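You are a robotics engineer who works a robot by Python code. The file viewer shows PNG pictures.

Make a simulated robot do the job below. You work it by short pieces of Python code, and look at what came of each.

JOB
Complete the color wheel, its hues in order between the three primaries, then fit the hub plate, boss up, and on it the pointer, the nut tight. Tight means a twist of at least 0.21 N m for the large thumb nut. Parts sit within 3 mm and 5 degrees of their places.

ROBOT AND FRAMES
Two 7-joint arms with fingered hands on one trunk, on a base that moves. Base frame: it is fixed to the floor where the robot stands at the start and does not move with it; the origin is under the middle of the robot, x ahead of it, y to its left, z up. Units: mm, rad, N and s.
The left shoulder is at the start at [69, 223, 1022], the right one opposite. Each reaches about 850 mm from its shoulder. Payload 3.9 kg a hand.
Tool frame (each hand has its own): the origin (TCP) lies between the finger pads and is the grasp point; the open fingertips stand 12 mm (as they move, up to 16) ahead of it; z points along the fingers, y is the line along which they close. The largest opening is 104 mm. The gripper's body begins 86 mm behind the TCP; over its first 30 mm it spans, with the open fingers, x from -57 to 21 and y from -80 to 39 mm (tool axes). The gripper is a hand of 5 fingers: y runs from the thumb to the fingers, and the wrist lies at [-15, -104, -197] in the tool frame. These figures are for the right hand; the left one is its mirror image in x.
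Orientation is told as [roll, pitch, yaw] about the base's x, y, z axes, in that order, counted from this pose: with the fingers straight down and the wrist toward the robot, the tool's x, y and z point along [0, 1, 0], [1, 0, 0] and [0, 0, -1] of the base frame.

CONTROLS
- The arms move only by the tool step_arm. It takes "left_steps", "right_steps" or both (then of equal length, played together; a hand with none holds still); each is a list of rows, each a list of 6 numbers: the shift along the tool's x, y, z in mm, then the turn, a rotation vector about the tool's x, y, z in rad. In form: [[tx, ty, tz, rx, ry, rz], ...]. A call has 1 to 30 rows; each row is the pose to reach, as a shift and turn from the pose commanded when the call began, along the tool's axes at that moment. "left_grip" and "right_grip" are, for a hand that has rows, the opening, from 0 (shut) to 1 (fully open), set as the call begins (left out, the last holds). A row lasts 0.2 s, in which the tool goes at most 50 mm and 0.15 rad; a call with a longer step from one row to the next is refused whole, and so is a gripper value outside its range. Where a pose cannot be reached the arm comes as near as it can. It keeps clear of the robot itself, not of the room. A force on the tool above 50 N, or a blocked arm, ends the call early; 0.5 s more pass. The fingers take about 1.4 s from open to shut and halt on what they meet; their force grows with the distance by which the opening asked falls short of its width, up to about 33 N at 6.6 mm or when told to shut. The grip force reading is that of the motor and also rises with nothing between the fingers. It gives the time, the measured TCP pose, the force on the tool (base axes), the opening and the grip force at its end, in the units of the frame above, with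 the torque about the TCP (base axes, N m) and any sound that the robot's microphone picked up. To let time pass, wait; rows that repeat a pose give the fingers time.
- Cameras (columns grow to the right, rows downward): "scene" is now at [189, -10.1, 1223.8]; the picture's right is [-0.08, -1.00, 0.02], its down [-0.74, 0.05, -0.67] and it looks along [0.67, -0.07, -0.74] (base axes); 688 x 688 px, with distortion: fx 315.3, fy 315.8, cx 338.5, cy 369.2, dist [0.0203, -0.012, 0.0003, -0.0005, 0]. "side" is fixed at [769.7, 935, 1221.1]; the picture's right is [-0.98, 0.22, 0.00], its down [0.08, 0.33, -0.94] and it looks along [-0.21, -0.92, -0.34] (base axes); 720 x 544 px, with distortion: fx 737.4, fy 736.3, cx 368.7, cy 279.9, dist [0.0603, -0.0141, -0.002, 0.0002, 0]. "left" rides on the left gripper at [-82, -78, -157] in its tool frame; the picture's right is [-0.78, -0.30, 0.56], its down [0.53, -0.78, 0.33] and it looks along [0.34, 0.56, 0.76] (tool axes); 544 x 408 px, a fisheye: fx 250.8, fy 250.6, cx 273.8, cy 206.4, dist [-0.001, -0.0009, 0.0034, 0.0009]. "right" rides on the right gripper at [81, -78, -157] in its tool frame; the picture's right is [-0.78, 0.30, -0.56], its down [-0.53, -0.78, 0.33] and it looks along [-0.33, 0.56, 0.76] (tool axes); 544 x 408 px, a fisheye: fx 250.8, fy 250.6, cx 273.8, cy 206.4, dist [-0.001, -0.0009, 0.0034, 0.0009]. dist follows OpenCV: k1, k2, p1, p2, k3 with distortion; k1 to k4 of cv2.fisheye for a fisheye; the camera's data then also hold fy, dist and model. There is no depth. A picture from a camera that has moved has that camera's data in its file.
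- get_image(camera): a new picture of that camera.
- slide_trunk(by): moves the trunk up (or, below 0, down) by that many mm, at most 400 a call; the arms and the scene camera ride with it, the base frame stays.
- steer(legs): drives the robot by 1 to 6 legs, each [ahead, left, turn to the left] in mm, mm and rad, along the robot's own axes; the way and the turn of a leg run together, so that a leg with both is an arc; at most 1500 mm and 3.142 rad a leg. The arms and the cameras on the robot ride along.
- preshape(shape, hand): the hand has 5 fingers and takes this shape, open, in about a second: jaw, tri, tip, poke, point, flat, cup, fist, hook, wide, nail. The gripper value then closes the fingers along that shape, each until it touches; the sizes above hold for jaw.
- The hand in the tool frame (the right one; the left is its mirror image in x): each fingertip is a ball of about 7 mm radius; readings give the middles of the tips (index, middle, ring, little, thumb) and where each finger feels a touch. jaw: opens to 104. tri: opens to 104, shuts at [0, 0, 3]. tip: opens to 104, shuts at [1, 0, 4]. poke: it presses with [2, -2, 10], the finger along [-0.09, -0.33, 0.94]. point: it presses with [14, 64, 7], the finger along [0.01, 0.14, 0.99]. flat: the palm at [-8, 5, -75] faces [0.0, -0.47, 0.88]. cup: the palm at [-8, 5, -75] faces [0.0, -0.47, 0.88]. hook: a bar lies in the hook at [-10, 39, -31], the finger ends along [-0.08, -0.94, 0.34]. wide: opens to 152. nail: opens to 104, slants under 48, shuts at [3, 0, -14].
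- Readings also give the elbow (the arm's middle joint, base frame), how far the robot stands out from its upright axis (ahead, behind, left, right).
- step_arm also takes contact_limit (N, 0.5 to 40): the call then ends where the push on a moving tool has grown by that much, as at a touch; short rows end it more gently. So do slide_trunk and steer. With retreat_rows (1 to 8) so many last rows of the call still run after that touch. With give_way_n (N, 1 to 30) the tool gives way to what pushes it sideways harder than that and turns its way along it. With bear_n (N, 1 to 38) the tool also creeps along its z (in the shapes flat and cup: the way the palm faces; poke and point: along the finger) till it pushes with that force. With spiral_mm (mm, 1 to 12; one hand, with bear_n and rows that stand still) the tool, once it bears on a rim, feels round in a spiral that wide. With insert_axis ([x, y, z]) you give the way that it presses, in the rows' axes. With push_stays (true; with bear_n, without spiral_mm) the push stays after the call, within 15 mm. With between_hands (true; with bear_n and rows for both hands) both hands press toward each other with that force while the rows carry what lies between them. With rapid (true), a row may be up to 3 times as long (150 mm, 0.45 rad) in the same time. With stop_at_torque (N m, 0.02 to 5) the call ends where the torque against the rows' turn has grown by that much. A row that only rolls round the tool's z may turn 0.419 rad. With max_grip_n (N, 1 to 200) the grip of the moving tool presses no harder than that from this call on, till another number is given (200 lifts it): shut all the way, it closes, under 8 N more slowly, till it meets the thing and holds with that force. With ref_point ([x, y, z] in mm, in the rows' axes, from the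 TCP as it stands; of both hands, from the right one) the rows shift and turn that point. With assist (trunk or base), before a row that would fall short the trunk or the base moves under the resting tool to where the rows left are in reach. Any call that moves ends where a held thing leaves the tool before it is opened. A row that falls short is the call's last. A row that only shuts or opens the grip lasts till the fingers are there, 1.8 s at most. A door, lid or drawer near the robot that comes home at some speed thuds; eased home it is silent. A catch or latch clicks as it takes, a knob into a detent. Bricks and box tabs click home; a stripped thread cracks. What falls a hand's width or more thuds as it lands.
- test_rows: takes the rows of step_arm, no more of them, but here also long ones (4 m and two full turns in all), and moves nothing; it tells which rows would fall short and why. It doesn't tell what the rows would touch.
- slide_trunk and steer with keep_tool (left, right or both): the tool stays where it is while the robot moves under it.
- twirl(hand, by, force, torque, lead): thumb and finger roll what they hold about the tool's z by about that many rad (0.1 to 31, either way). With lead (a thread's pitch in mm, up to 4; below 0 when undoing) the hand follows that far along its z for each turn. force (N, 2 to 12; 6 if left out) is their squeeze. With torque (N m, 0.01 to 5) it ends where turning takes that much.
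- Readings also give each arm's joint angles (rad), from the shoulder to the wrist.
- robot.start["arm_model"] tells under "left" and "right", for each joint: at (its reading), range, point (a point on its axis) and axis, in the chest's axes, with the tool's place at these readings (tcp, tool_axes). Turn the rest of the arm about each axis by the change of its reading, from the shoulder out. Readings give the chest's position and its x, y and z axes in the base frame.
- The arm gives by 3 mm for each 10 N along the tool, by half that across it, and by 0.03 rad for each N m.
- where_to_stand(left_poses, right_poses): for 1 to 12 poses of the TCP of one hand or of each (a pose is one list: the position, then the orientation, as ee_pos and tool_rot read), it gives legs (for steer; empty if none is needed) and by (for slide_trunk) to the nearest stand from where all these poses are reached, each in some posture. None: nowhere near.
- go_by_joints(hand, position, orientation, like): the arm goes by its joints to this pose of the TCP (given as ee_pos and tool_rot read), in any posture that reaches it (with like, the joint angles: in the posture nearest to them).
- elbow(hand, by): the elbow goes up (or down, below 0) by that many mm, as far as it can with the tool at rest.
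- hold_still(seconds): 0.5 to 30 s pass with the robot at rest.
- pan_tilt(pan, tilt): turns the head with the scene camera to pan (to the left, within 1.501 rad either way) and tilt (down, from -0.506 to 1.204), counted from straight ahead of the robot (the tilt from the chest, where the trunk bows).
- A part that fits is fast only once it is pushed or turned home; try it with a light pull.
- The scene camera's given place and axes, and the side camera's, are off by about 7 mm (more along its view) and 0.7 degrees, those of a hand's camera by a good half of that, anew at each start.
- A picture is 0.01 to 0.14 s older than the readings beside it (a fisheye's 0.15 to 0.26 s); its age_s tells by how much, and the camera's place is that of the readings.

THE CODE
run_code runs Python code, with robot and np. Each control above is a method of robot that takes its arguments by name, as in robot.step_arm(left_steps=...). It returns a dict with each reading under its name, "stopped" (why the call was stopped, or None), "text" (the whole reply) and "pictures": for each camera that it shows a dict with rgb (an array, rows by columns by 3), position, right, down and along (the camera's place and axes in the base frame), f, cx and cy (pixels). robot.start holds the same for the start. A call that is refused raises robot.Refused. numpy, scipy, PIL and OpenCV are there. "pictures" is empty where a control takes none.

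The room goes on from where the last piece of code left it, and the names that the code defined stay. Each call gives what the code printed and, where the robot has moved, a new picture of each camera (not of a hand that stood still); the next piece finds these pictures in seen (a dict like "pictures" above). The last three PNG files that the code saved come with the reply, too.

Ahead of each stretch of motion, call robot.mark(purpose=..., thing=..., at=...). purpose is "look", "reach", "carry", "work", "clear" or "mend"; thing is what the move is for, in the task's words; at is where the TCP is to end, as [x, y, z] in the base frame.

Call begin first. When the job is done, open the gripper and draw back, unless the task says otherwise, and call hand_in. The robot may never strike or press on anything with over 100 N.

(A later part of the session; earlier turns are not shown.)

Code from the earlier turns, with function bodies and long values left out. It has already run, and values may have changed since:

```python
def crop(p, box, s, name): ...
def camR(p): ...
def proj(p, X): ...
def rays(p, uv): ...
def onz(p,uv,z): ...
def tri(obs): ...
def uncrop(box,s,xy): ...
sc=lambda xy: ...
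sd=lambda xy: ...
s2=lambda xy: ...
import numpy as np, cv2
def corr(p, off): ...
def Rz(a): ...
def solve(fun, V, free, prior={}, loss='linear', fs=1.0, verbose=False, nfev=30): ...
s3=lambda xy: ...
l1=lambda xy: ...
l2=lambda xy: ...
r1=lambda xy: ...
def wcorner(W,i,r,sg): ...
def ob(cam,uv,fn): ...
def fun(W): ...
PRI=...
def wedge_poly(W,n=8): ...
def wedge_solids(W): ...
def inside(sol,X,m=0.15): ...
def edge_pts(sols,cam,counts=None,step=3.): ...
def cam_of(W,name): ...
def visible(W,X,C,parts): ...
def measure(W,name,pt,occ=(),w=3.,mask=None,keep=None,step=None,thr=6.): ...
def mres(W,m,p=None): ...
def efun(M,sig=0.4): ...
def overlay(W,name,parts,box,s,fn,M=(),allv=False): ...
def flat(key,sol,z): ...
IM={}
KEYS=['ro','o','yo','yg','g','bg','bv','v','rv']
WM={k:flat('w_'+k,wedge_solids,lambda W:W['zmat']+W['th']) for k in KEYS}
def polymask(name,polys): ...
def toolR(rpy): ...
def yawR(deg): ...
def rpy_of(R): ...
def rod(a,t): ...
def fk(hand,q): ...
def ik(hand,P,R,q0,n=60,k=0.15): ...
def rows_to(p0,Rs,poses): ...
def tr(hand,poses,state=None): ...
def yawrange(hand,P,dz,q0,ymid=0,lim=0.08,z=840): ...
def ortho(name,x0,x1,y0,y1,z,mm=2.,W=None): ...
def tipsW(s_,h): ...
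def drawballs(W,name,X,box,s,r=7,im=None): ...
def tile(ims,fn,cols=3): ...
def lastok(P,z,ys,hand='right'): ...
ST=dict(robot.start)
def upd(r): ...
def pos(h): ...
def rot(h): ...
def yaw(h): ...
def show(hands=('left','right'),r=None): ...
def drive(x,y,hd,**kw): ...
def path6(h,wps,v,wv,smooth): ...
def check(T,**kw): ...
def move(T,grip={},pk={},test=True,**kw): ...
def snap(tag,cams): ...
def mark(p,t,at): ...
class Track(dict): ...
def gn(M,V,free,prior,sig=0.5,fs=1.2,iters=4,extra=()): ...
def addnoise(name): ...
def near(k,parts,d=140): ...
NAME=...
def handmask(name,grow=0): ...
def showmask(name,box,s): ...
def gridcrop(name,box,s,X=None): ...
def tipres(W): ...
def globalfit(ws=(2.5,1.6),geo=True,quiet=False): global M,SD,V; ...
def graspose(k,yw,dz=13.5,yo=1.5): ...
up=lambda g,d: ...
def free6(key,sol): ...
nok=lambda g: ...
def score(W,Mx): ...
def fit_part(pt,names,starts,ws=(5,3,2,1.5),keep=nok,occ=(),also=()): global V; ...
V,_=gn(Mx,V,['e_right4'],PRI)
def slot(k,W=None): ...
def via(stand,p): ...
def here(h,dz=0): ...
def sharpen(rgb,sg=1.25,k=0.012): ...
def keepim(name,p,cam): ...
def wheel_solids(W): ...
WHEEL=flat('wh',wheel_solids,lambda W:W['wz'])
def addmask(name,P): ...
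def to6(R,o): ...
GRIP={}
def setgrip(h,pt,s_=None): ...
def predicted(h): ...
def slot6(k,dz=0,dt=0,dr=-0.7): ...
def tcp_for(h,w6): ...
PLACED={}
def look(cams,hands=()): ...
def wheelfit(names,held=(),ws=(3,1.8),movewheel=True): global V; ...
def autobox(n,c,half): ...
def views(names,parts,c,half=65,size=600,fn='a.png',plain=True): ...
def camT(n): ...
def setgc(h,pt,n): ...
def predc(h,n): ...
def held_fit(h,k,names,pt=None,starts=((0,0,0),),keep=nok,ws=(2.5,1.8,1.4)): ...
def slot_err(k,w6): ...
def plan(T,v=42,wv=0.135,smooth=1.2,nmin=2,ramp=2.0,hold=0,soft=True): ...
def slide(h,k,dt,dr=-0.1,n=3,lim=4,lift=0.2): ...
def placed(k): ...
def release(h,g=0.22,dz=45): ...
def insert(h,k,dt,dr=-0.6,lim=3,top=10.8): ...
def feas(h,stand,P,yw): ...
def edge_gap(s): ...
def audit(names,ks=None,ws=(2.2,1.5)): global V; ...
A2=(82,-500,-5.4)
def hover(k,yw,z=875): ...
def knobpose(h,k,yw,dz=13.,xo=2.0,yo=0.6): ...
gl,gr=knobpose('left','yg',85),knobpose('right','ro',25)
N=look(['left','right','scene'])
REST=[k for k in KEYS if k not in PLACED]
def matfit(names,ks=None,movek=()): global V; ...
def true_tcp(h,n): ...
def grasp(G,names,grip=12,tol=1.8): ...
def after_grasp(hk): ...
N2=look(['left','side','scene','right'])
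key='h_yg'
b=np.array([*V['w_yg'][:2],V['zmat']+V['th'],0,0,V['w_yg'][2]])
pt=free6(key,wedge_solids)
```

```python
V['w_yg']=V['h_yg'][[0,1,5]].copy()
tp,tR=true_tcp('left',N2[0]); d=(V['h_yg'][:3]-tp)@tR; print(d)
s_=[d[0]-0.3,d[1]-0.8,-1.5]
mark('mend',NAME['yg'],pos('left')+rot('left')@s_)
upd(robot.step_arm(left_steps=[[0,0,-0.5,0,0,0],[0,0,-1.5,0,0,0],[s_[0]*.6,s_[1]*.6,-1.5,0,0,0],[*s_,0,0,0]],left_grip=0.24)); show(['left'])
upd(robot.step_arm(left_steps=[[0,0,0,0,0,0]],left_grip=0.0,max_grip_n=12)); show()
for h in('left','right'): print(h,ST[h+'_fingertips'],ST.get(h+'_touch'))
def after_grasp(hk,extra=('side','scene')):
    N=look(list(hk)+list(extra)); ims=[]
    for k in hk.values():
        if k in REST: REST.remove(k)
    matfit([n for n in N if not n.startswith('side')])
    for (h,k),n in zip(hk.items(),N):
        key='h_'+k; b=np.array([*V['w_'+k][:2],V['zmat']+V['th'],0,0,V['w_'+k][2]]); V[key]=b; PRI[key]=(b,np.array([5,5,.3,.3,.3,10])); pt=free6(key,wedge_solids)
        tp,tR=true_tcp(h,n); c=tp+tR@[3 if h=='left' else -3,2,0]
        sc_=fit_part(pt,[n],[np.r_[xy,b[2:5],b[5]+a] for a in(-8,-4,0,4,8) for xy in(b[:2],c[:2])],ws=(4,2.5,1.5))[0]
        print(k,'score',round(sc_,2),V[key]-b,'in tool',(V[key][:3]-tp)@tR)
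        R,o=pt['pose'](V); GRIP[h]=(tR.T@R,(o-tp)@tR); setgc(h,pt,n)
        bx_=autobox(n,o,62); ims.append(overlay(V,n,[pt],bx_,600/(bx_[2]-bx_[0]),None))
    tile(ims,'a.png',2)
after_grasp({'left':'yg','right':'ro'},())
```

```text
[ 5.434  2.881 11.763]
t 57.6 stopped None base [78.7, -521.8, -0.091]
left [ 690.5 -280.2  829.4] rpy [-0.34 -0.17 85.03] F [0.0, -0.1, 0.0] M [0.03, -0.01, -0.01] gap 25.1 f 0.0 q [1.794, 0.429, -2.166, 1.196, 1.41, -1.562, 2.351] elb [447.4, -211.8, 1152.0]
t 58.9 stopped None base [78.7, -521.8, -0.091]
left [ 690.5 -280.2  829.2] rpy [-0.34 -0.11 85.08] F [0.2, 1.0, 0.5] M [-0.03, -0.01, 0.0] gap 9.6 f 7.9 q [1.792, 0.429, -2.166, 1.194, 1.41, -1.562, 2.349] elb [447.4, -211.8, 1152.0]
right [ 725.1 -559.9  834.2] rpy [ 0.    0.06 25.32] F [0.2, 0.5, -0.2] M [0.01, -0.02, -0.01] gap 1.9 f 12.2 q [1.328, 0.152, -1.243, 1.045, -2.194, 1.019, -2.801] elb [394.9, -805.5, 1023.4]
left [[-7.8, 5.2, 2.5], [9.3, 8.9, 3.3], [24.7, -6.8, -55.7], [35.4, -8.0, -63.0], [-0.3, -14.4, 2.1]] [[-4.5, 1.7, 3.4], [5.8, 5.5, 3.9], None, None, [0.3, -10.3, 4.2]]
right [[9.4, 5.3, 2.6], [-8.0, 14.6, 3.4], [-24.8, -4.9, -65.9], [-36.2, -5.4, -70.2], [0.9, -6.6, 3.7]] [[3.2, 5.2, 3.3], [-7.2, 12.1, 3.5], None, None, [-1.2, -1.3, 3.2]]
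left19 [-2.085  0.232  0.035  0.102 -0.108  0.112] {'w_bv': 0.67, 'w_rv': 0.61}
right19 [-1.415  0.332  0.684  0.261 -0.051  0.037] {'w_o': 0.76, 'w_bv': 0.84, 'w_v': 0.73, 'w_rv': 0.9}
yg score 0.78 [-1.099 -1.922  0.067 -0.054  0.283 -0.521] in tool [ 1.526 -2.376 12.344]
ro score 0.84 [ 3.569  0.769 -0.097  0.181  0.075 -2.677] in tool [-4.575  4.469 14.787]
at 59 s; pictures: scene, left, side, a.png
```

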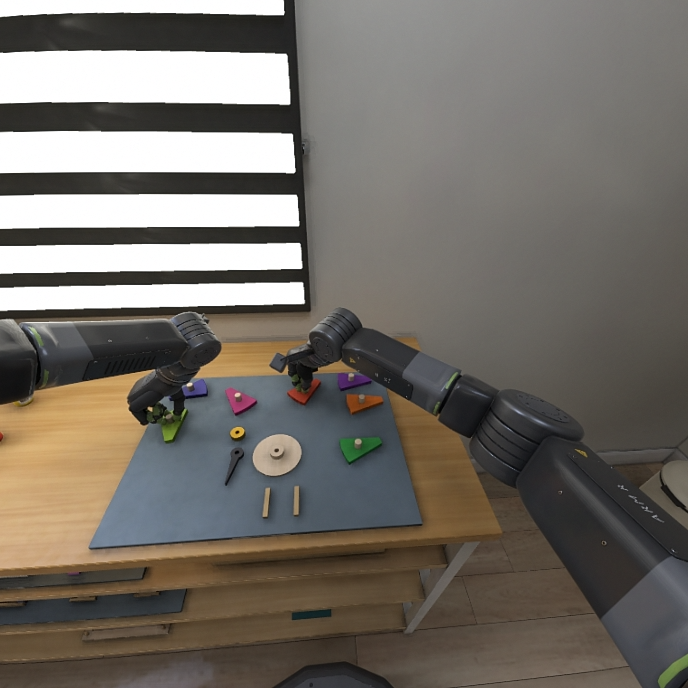

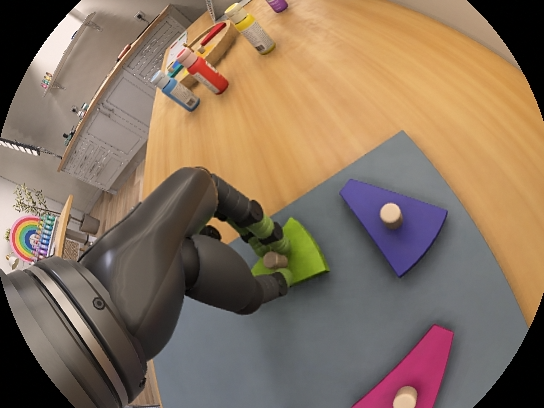

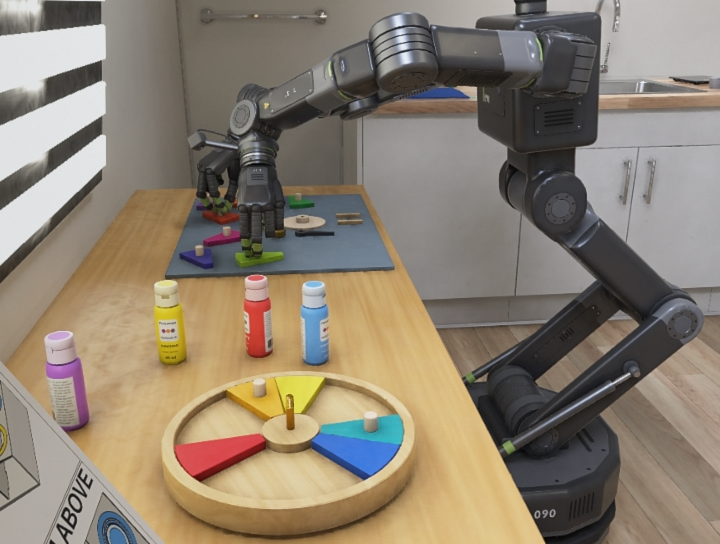

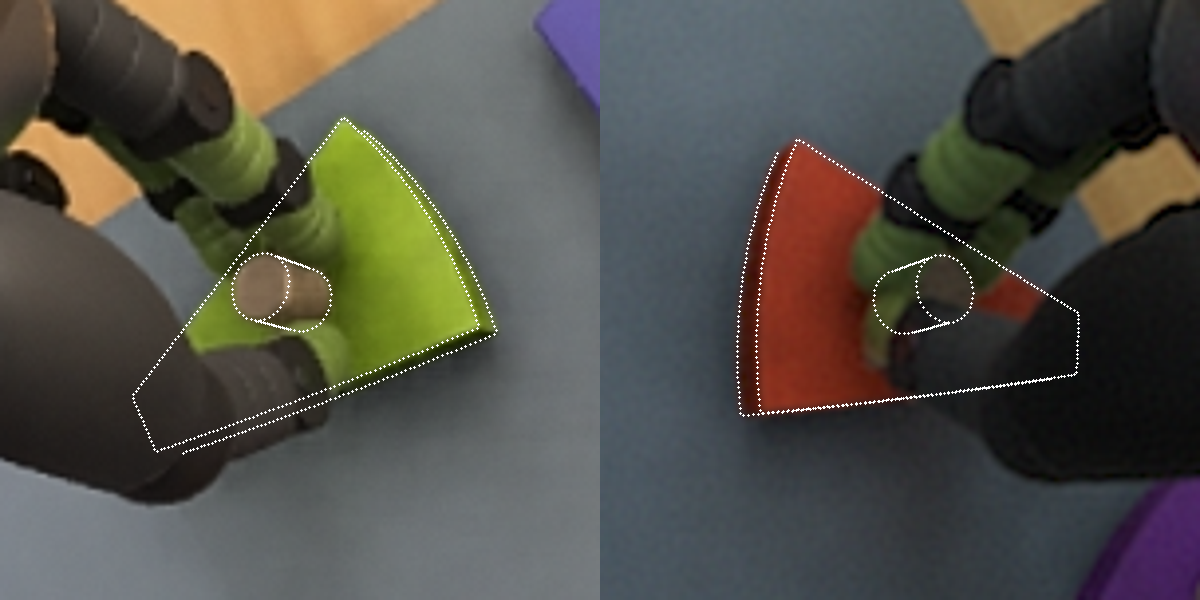

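```python
V['w_ro']=V['h_ro'][[0,1,5]].copy(); d=GRIP['right'][1]
s_=[d[0]+0.2,d[1]+0.8,0.8]
mark('mend',NAME['ro'],pos('right')+rot('right')@s_)
upd(robot.step_arm(right_steps=[[0,0,0,0,0,0],[0,0,0,0,0,0],[s_[0]*.6,s_[1]*.6,0.4,0,0,0],[*s_,0,0,0]],right_grip=0.24)); show(['right'])
upd(robot.step_arm(right_steps=[[0,0,0,0,0,0]],right_grip=0.0,max_grip_n=12)); show()
for h in('left','right'): print(h,ST[h+'_fingertips'],ST.get(h+'_touch'))
V['w_yg']=V['h_yg'][[0,1,5]].copy()
after_grasp({'left':'yg','right':'ro'},())
for h,k in(('left','yg'),('right','ro')): print(k,tcp_for(h,slot6(k,14)))
```

```text
t 61.0 stopped None base [78.7, -521.8, -0.091]
right [ 731.9 -560.3  831.6] rpy [ 0.    0.06 25.32] F [-0.4, 0.0, -0.1] M [-0.04, 0.0, -0.01] gap 24.9 f 0.0 q [1.332, 0.134, -1.241, 0.997, -2.18, 1.002, -2.833] elb [396.8, -802.1, 1023.0]
t 62.4 stopped None base [78.7, -521.8, -0.091]
left [ 690.5 -280.2  829.3] rpy [-0.23 -0.17 85.08] F [0.0, -0.4, 1.1] M [0.0, -0.02, -0.01] gap 6.1 f 12.6 q [1.792, 0.429, -2.166, 1.196, 1.41, -1.562, 2.351] elb [447.4, -211.8, 1152.0]
right [ 731.9 -560.6  831.6] rpy [ 0.    0.06 25.32] F [0.5, 0.1, -0.3] M [-0.02, -0.03, -0.05] gap 4.2 f 8.2 q [1.332, 0.134, -1.241, 0.998, -2.182, 1.004, -2.831] elb [396.8, -802.1, 1023.0]
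left [[-9.3, 3.6, 3.1], [9.0, 9.0, 3.7], [24.5, -4.2, -64.9], [37.1, -6.1, -70.4], [-0.6, -12.6, 1.8]] [[-3.6, 0.1, 2.6], [6.7, 5.0, 3.5], None, None, [0.9, -7.6, 2.8]]
right [[9.0, 7.9, 3.6], [-8.1, 10.0, 3.9], [-24.4, -7.2, -58.1], [-35.8, -7.9, -64.8], [0.4, -10.4, 3.5]] [[4.7, 5.6, 3.8], [-5.8, 7.7, 4.0], None, None, [0.2, -4.9, 2.6]]
left20 [-1.43   0.573  0.399  0.066 -0.129  0.134] {'w_bv': 0.73, 'w_rv': 0.62}
right20 [-1.1   -0.157  1.268  0.202  0.003  0.113] {'w_o': 0.74, 'w_bv': 0.84, 'w_v': 0.68, 'w_rv': 0.89}
yg score 0.76 [-0.674  1.07  -0.026 -0.139  0.222  1.428] in tool [ 2.344 -1.037 11.817]
ro score 0.81 [ 0.918 -0.985 -0.023 -0.103  0.214 -2.746] in tool [-1.937 -1.62  12.037]
yg [646.369 246.666 857.596  -0.265  -0.426 -53.713]
ro [ 777.365  286.134  857.808    0.307    0.008 -115.233]
at 62 s; pictures: scene, right, left, side, a.png
```

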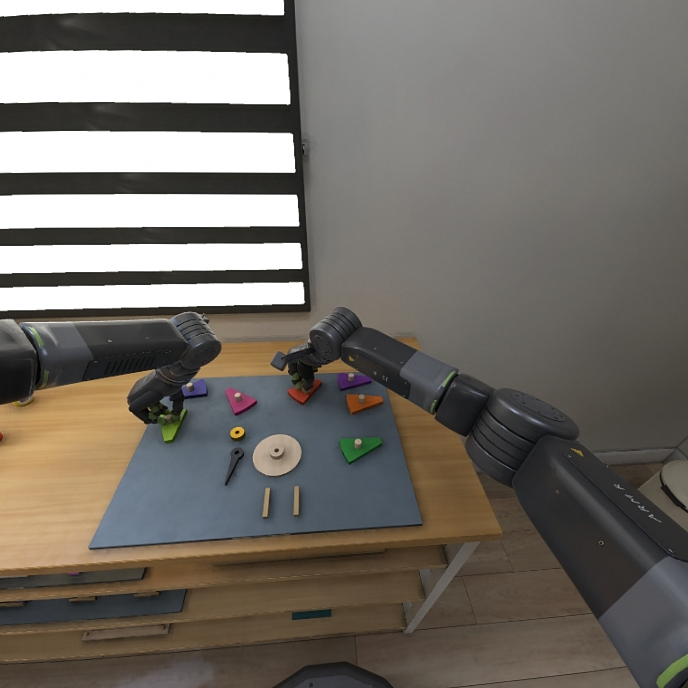

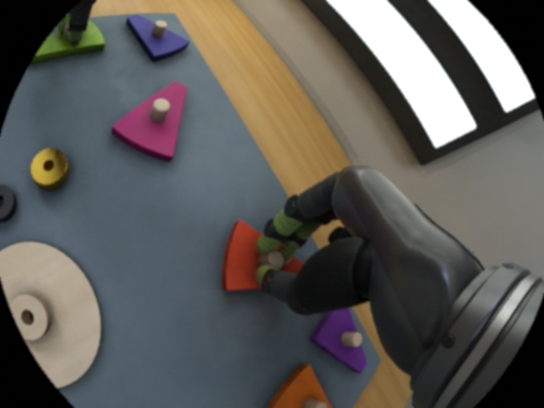

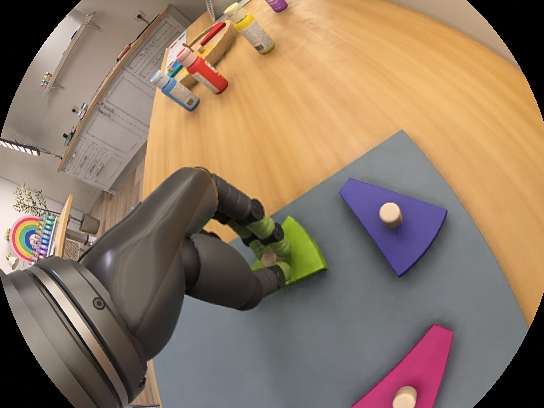

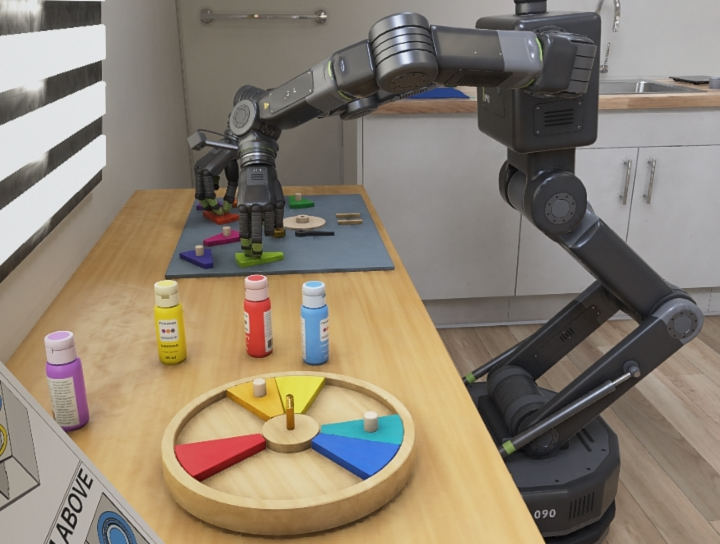

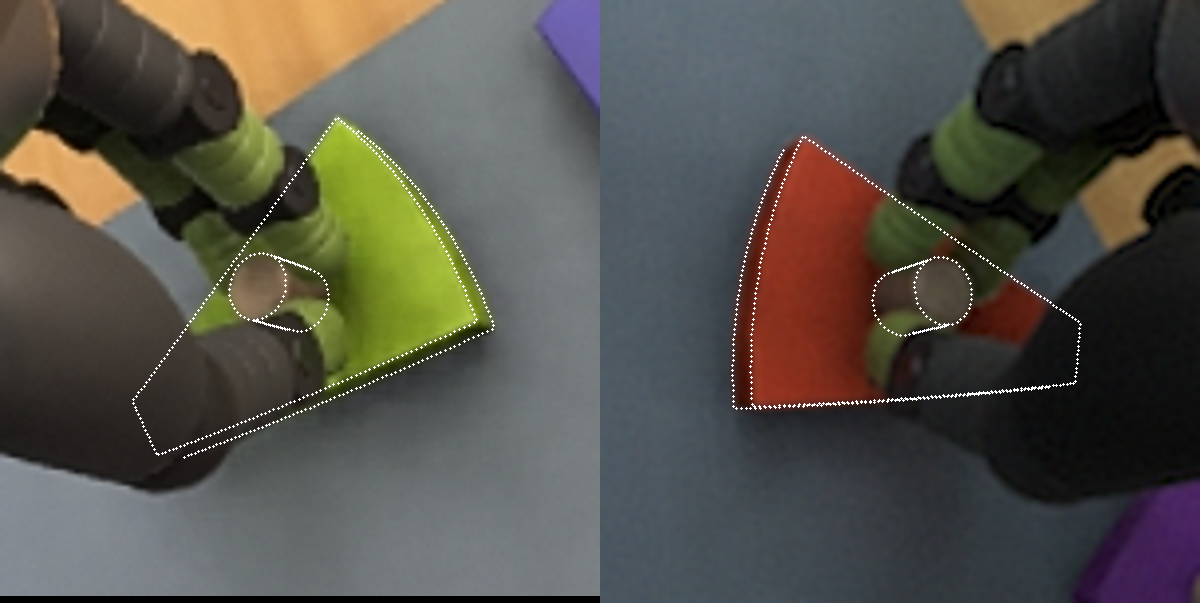

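```python
B1=(125,220,-5.4)
t=tcp_for('left',slot6('yg',14,-1.2))
T={'left':[here('left',50),via(B1,(t[0],t[1]+20,960,t[5]+10))],'right':[here('right',50),via(B1,(600,-130,960,-50))]}
print(check(T,v=30))
mark('carry','yellow-green and red-orange wedges',t)
move(T,pk=dict(v=30,soft=False)); show(); print(ST['left_touch'],ST['right_touch'])
drive(*B1); show(); print(ST['left_touch'],ST['right_touch'])
move({'left':[np.r_[t[:2],t[2]+30,t[3:]],t]},pk=dict(v=30)); show(['left'])
N=look(['left','side','scene']); pt=held_fit('left','yg',N,starts=((0,0,0),(0,0,2),(0,0,-2))); views(N,[pt,WHEEL]+list(PLACED.values()),V['h_yg'][:3])
```

```text
every row is in reach
t 67.9 stopped None base [78.7, -521.8, -0.091]
left [ 597.7 -471.7  960.9] rpy [ -0.23   0.   -44.75] F [0.0, -0.5, -0.7] M [-0.01, -0.01, -0.02] gap 5.3 f 8.5 q [2.077, 0.71, -2.011, 1.854, 1.525, -0.749, 0.525] elb [389.4, -125.1, 1225.0]
right [ 555.6 -869.6  960.9] rpy [ -0.17   0.06 -49.9 ] F [0.4, -0.3, -0.3] M [0.02, 0.0, 0.02] gap 4.2 f 10.0 q [1.482, 0.929, -1.237, 1.934, -2.264, 1.861, -1.555] elb [272.7, -1016.4, 1092.7]
[[-4.1, 2.2, 3.5], [7.7, 5.6, 4.3], None, None, [2.2, -7.7, 2.9]] [[4.1, 3.9, 3.9], [-6.3, 6.9, 3.7], None, None, [-0.2, -4.9, 2.9]]
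t 72.1 stopped None base [139.5, 195.7, -0.137]
left [662.3 229.3 960.7] rpy [ -0.17   0.   -46.98] F [-0.1, 0.0, -0.2] M [0.0, -0.02, 0.01] gap 6.4 f 8.1 q [2.075, 0.709, -2.011, 1.852, 1.529, -0.75, 0.522] elb [468.1, 582.8, 1222.9]
right [ 603.3 -168.8  959. ] rpy [ -0.11   0.23 -52.25] F [0.3, -0.4, -1.1] M [0.02, -0.02, -0.02] gap 4.2 f 10.9 q [1.482, 0.929, -1.236, 1.93, -2.26, 1.859, -1.557] elb [318.1, -301.0, 1095.5]
[[-3.1, 1.9, 3.8], [5.6, 4.9, 2.6], None, None, [2.3, -7.7, 3.4]] [[4.1, 4.5, 4.2], [-6.1, 7.4, 4.1], None, None, [-0.8, -4.4, 3.0]]
t 74.1 stopped None base [139.5, 195.7, -0.137]
left [645.  247.8 858.1] rpy [ -0.23  -0.46 -54.43] F [-0.2, 0.3, -0.6] M [-0.01, 0.0, -0.01] gap 6.4 f 8.4 q [1.866, 0.766, -2.077, 1.876, 1.337, -0.565, 0.436] elb [474.3, 597.7, 1167.1]
wheel [700.489 305.707  17.165] e [-0.231 -0.274 -0.154  0.31   0.154 -0.006] score {'left21': np.float64(0.67), 'side21': np.float64(0.71), 'scene21': np.float64(0.44)}
pred [ 645.746  249.05   846.28     0.127   -0.092 -133.852] fit [ 646.253  249.674  845.778   -1.108    1.091 -133.634] sd [0.082 0.071 0.103 0.259 0.158 0.167]
{'dr': -0.49, 'dt': -1.68, 'dz': 14.02, 'da': -0.8, 'roll': -1.11, 'pitch': 1.09}
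at 74 s; pictures: scene, right, left, side, a.png
```

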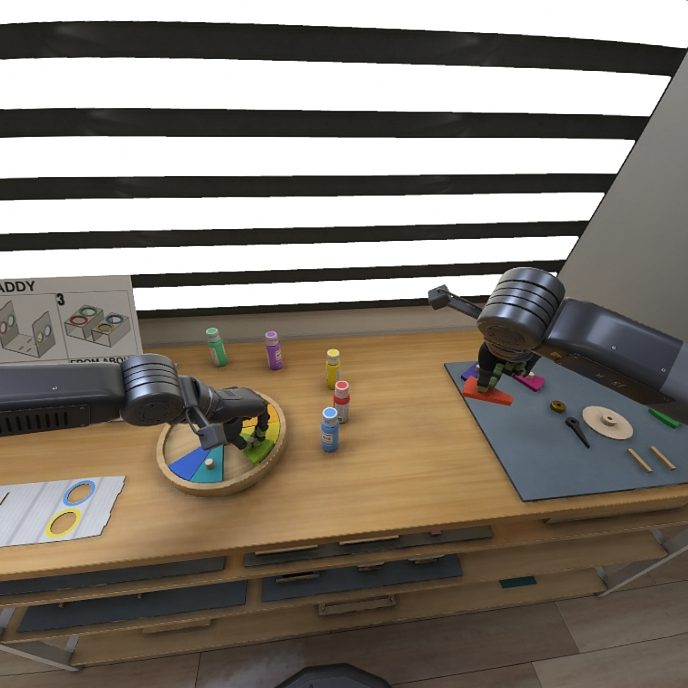

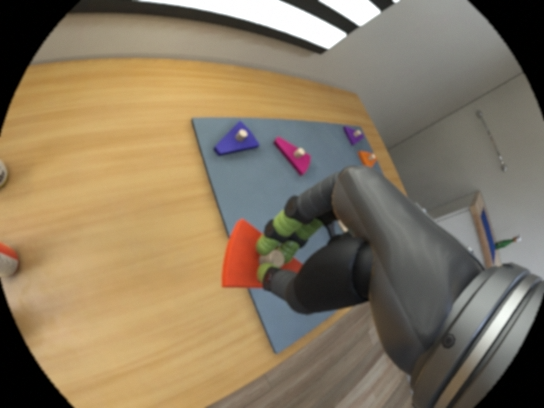

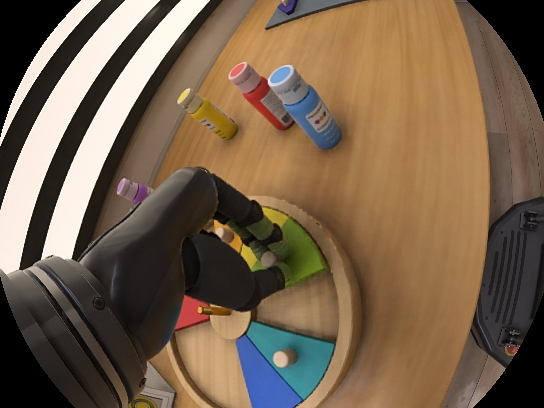

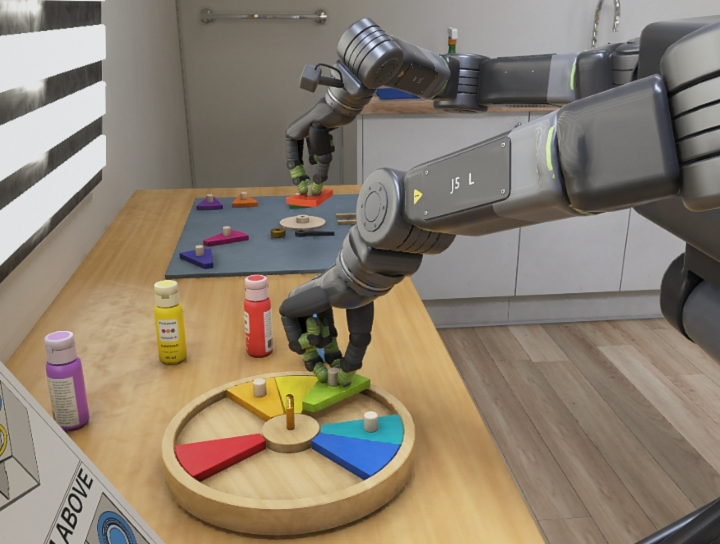

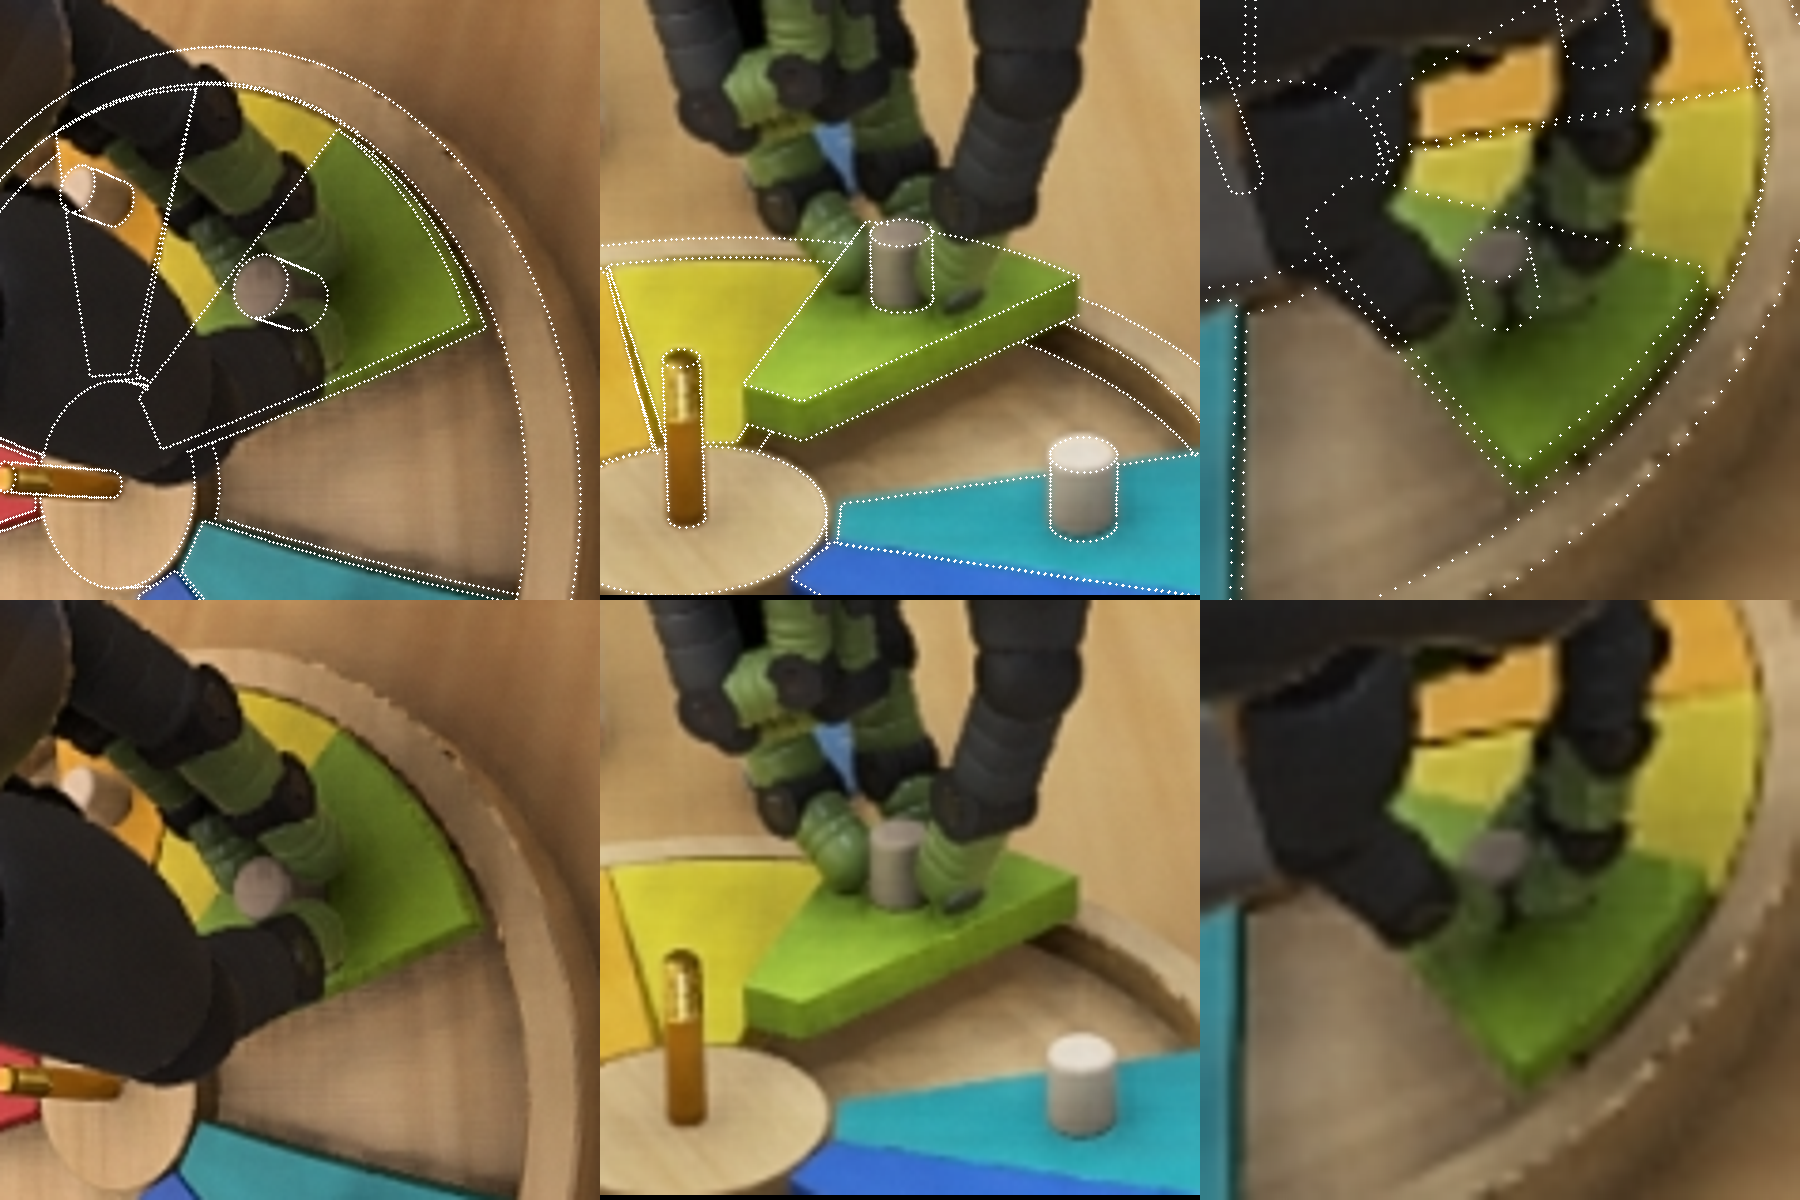

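```python
insert('left','yg',-1.0)
N=look(['left','side','scene']); pt=held_fit('left','yg',N); views(N,[pt,WHEEL]+list(PLACED.values()),V['h_yg'][:3])
```

```text
t 76.1 stopped stopped in row 6 (left hand): the force on the tool changed by as much as was asked; the commanded pose now lies on the row's line, as far along as the tool got base [139.5, 195.7, -0.137]
left [646.2 247.3 845.2] rpy [ -1.2   -1.83 -54.43] F [-0.5, 0.4, 1.0] M [-0.02, 0.04, 0.0] gap 6.8 f 10.2 q [1.843, 0.768, -2.098, 1.864, 1.312, -0.504, 0.447] elb [474.2, 598.3, 1158.4]
wheel [700.569 305.684  17.217] e [-1.03  -0.167  0.002  0.098  0.15   0.052] score {'left22': np.float64(0.7), 'side22': np.float64(0.71), 'scene22': np.float64(0.33)}
pred [ 648.026  248.501  831.494   -0.047    0.093 -133.601] fit [ 648.182  248.592  832.109   -1.234   -0.5   -133.955] sd [0.088 0.075 0.108 0.252 0.171 0.18 ]
{'dr': -0.97, 'dt': 0.33, 'dz': 0.35, 'da': -1.17, 'roll': -1.23, 'pitch': -0.5}
at 76 s; pictures: scene, left, side, a.png
```

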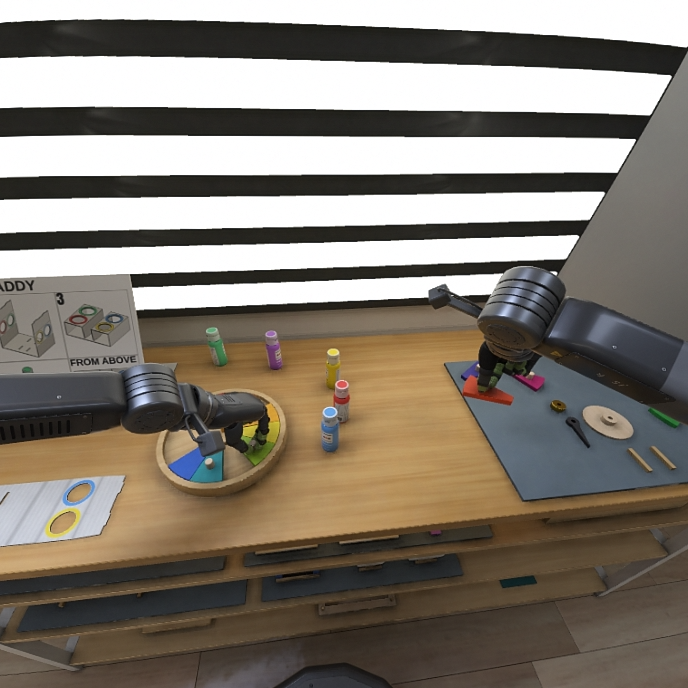

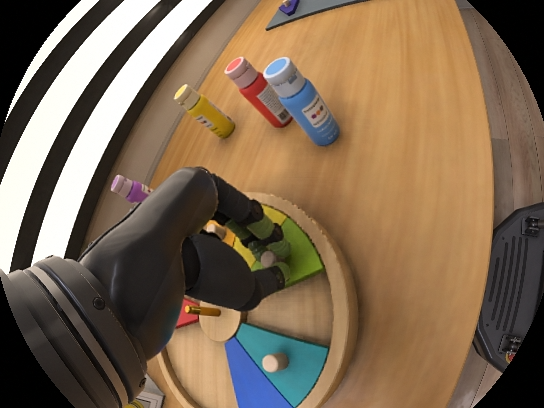

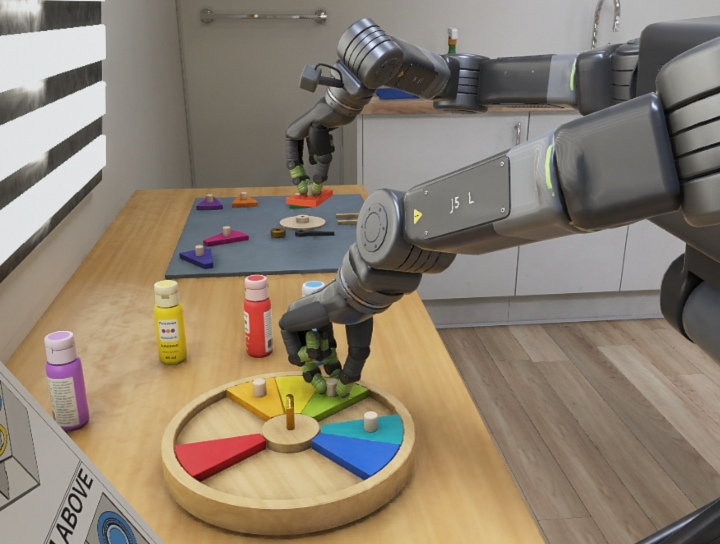

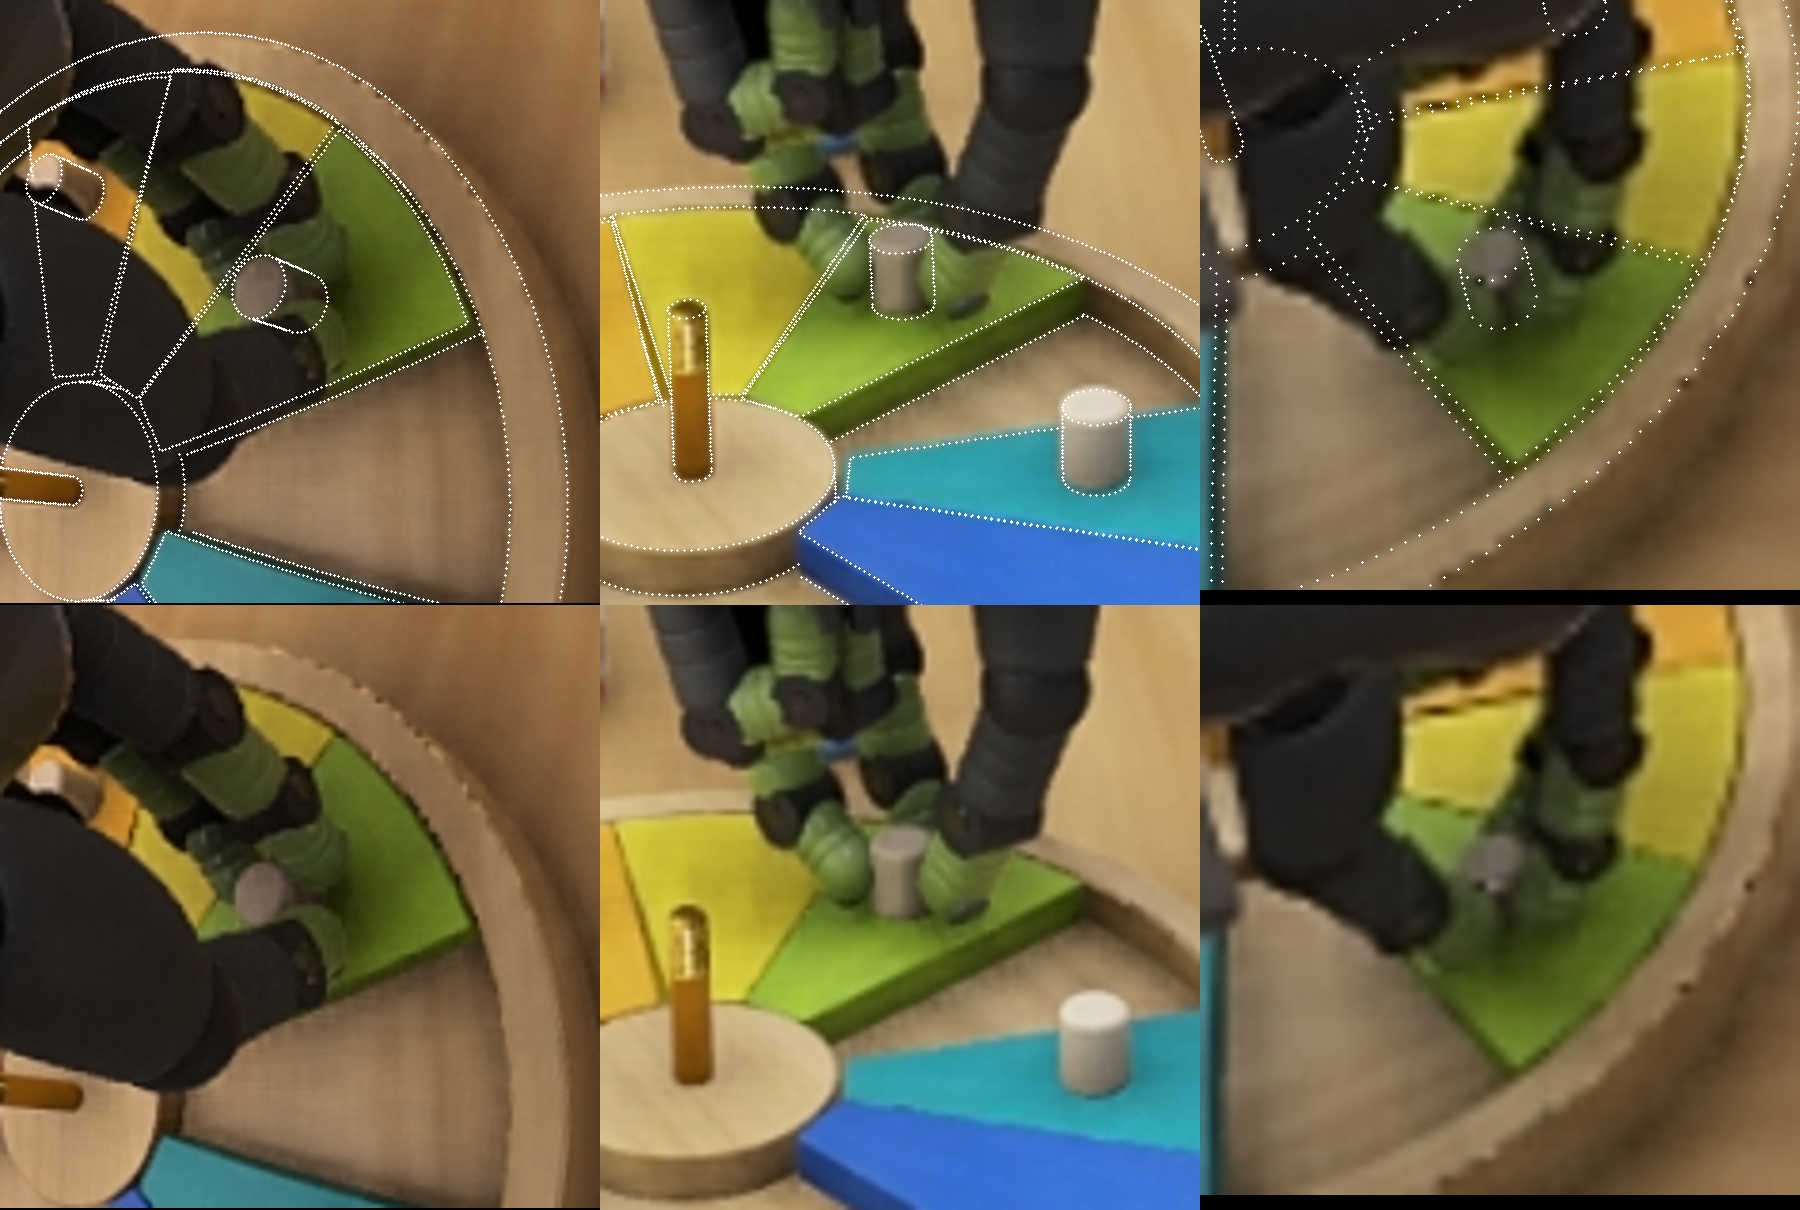

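```python
def robotframe(x,y,z,yw):
    bx,by,bh=ST['robot x, y, heading']; q=Rz(bh)[:2,:2]@[x,y]+[bx,by]; return (q[0],q[1],z,yw+np.degrees(bh))
mark('clear',NAME['yg'],robotframe(500,230,960,0))
release('left'); placed('yg'); show(['left'])
N=look(['left','side','scene']); audit(N)
B2=(160,430,20)
t=tcp_for('right',slot6('ro',14,-1.2))
T={'left':[here('left',50),robotframe(500,230,965,0)],'right':[via(B2,(745,235,955,-85))]}
print(T,check(T)); print(check({'right':[T['right'][0],via(B2,(t[0],t[1],t[2]+40,t[5])),via(B2,(t[0],t[1],t[2]-15,t[5]))],'left':T['left']}))
print(feas('right',B2,t,t[5]))
```

```text
t 78.7 stopped None base [139.5, 195.7, -0.137]
left [645.6 247.5 886.6] rpy [ -1.2   -1.95 -54.43] F [0.2, -0.6, -0.1] M [0.0, 0.02, -0.02] gap 22.0 f 0.1 q [1.922, 0.799, -2.058, 1.894, 1.438, -0.578, 0.368] elb [465.8, 604.7, 1179.6]
bg {'dr': 0.59, 'dt': -1.17, 'dz': 0.0, 'da': -0.53, 'roll': 0.0, 'pitch': 0.0}
yo {'dr': 0.27, 'dt': -0.05, 'dz': 0.0, 'da': -1.32, 'roll': 0.0, 'pitch': 0.0}
yg {'dr': -0.92, 'dt': 0.59, 'dz': 0.0, 'da': -1.2, 'roll': 0.0, 'pitch': 0.0}
{'left': [(np.float64(645.6), np.float64(247.5), np.float64(936.6), np.float64(-54.43099053742821)), (np.float64(666.226608408638), np.float64(355.2590172767848), 965, np.float64(-7.849521793292279))], 'right': [(np.float64(565.6494099276385), np.float64(-249.99796995086888), 955, np.float64(-112.84952179329228))]} every row is in reach
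every row is in reach
right yaw -116: err 0 margin 0.14 q [ 1.75  0.53 -2.04  1.02 -1.48  1.87 -0.34] elbow [ 589.  196. 1142.] wrist [ 809.  386. 1055.] reach 569
at 79 s; pictures: scene, left, side
```

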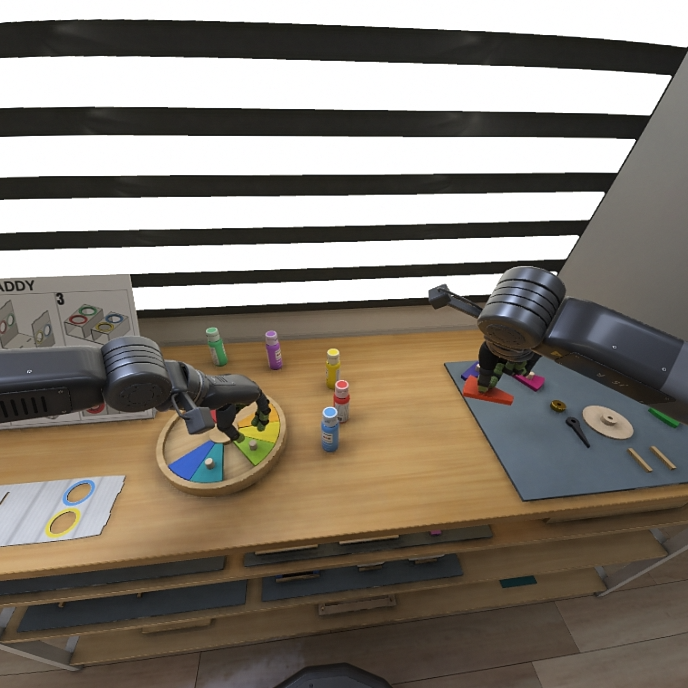

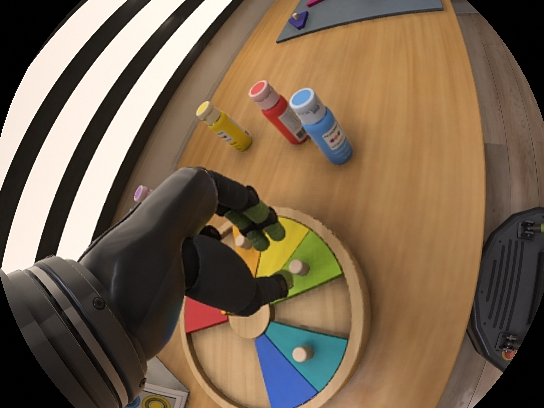

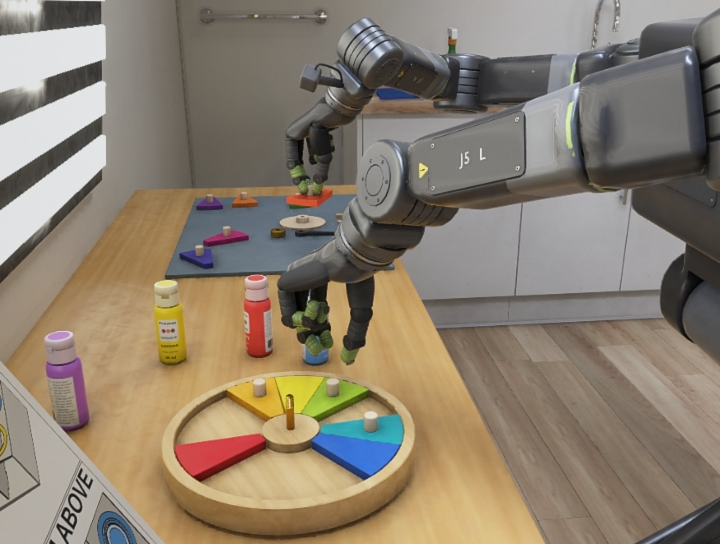

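```python
mark('carry',NAME['ro'],t)
move(T,pk=dict(v=36,soft=False),grip={'left':0.3}); show()
drive(*B2); show(); print(ST['right_touch'])
T={'right':[(t[0]-5,t[1]-10,905,t[5]+8),np.r_[t[:2],t[2]+18,t[3:]],t]}
move(T,pk=dict(v=30)); show(['right'])
N=look(['right','side','scene']); pt=held_fit('right','ro',N,starts=((0,0,0),(0,0,2),(0,0,-2))); views(N,[pt,WHEEL]+list(PLACED.values()),V['h_ro'][:3])
```

```text
t 81.1 stopped None base [139.5, 195.7, -0.137]
left [665.1 356.5 967.2] rpy [ 0.    0.06 -7.85] F [0.7, -1.3, 0.2] M [-0.01, 0.01, 0.0] gap 29.5 f 0.0 q [2.204, 0.935, -2.117, 2.046, 1.201, -1.056, 1.223] elb [417.7, 642.3, 1224.4]
right [ 567.2 -250.5  955.3] rpy [   0.11    0.   -112.82] F [-0.6, 0.0, 0.6] M [0.0, 0.02, -0.02] gap 4.5 f 12.4 q [1.906, 0.878, -1.852, 1.604, -1.805, 2.005, -0.681] elb [326.9, -294.3, 1174.5]
t 83.4 stopped None base [162.0, 441.4, 0.336]
left [559.6 819.4 966.3] rpy [-0.06  0.29 19.31] F [0.6, -0.3, 0.3] M [-0.03, 0.0, 0.01] gap 29.5 f 0.0 q [2.203, 0.934, -2.119, 2.044, 1.203, -1.056, 1.222] elb [208.6, 962.9, 1227.2]
right [748.2 234.3 955.5] rpy [  0.    -0.11 -85.66] F [0.6, 0.2, 0.4] M [-0.01, -0.02, -0.02] gap 4.1 f 12.3 q [1.906, 0.88, -1.85, 1.607, -1.805, 2.005, -0.682] elb [551.7, 87.8, 1174.9]
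[[4.7, 4.7, 3.1], [-6.3, 5.5, 4.9], None, None, [0.1, -5.0, 2.9]]
t 85.4 stopped None base [162.1, 441.4, 0.336]
right [776.7 283.7 856.9] rpy [   0.29    0.34 -115.62] F [-0.5, 0.0, -1.2] M [0.02, 0.0, 0.01] gap 4.1 f 12.1 q [1.775, 0.543, -2.08, 1.084, -1.457, 1.841, -0.316] elb [592.1, 187.3, 1148.9]
wheel [700.636 305.716  17.245] e [ 1.466 -0.894 -0.05   0.179 -0.225  0.178] score {'right24': np.float64(0.69), 'side24': np.float64(0.68), 'scene24': np.float64(0.42)}
pred [774.719 285.2   845.64   -0.009  -0.352 -13.271] fit [774.482 284.535 844.569   0.536  -0.827 -15.463] sd [0.061 0.076 0.089 0.242 0.17  0.157]
{'dr': -1.75, 'dt': -4.36, 'dz': 12.81, 'da': -2.71, 'roll': 0.54, 'pitch': -0.83}
at 85 s; pictures: scene, right, left, side, a.png
```

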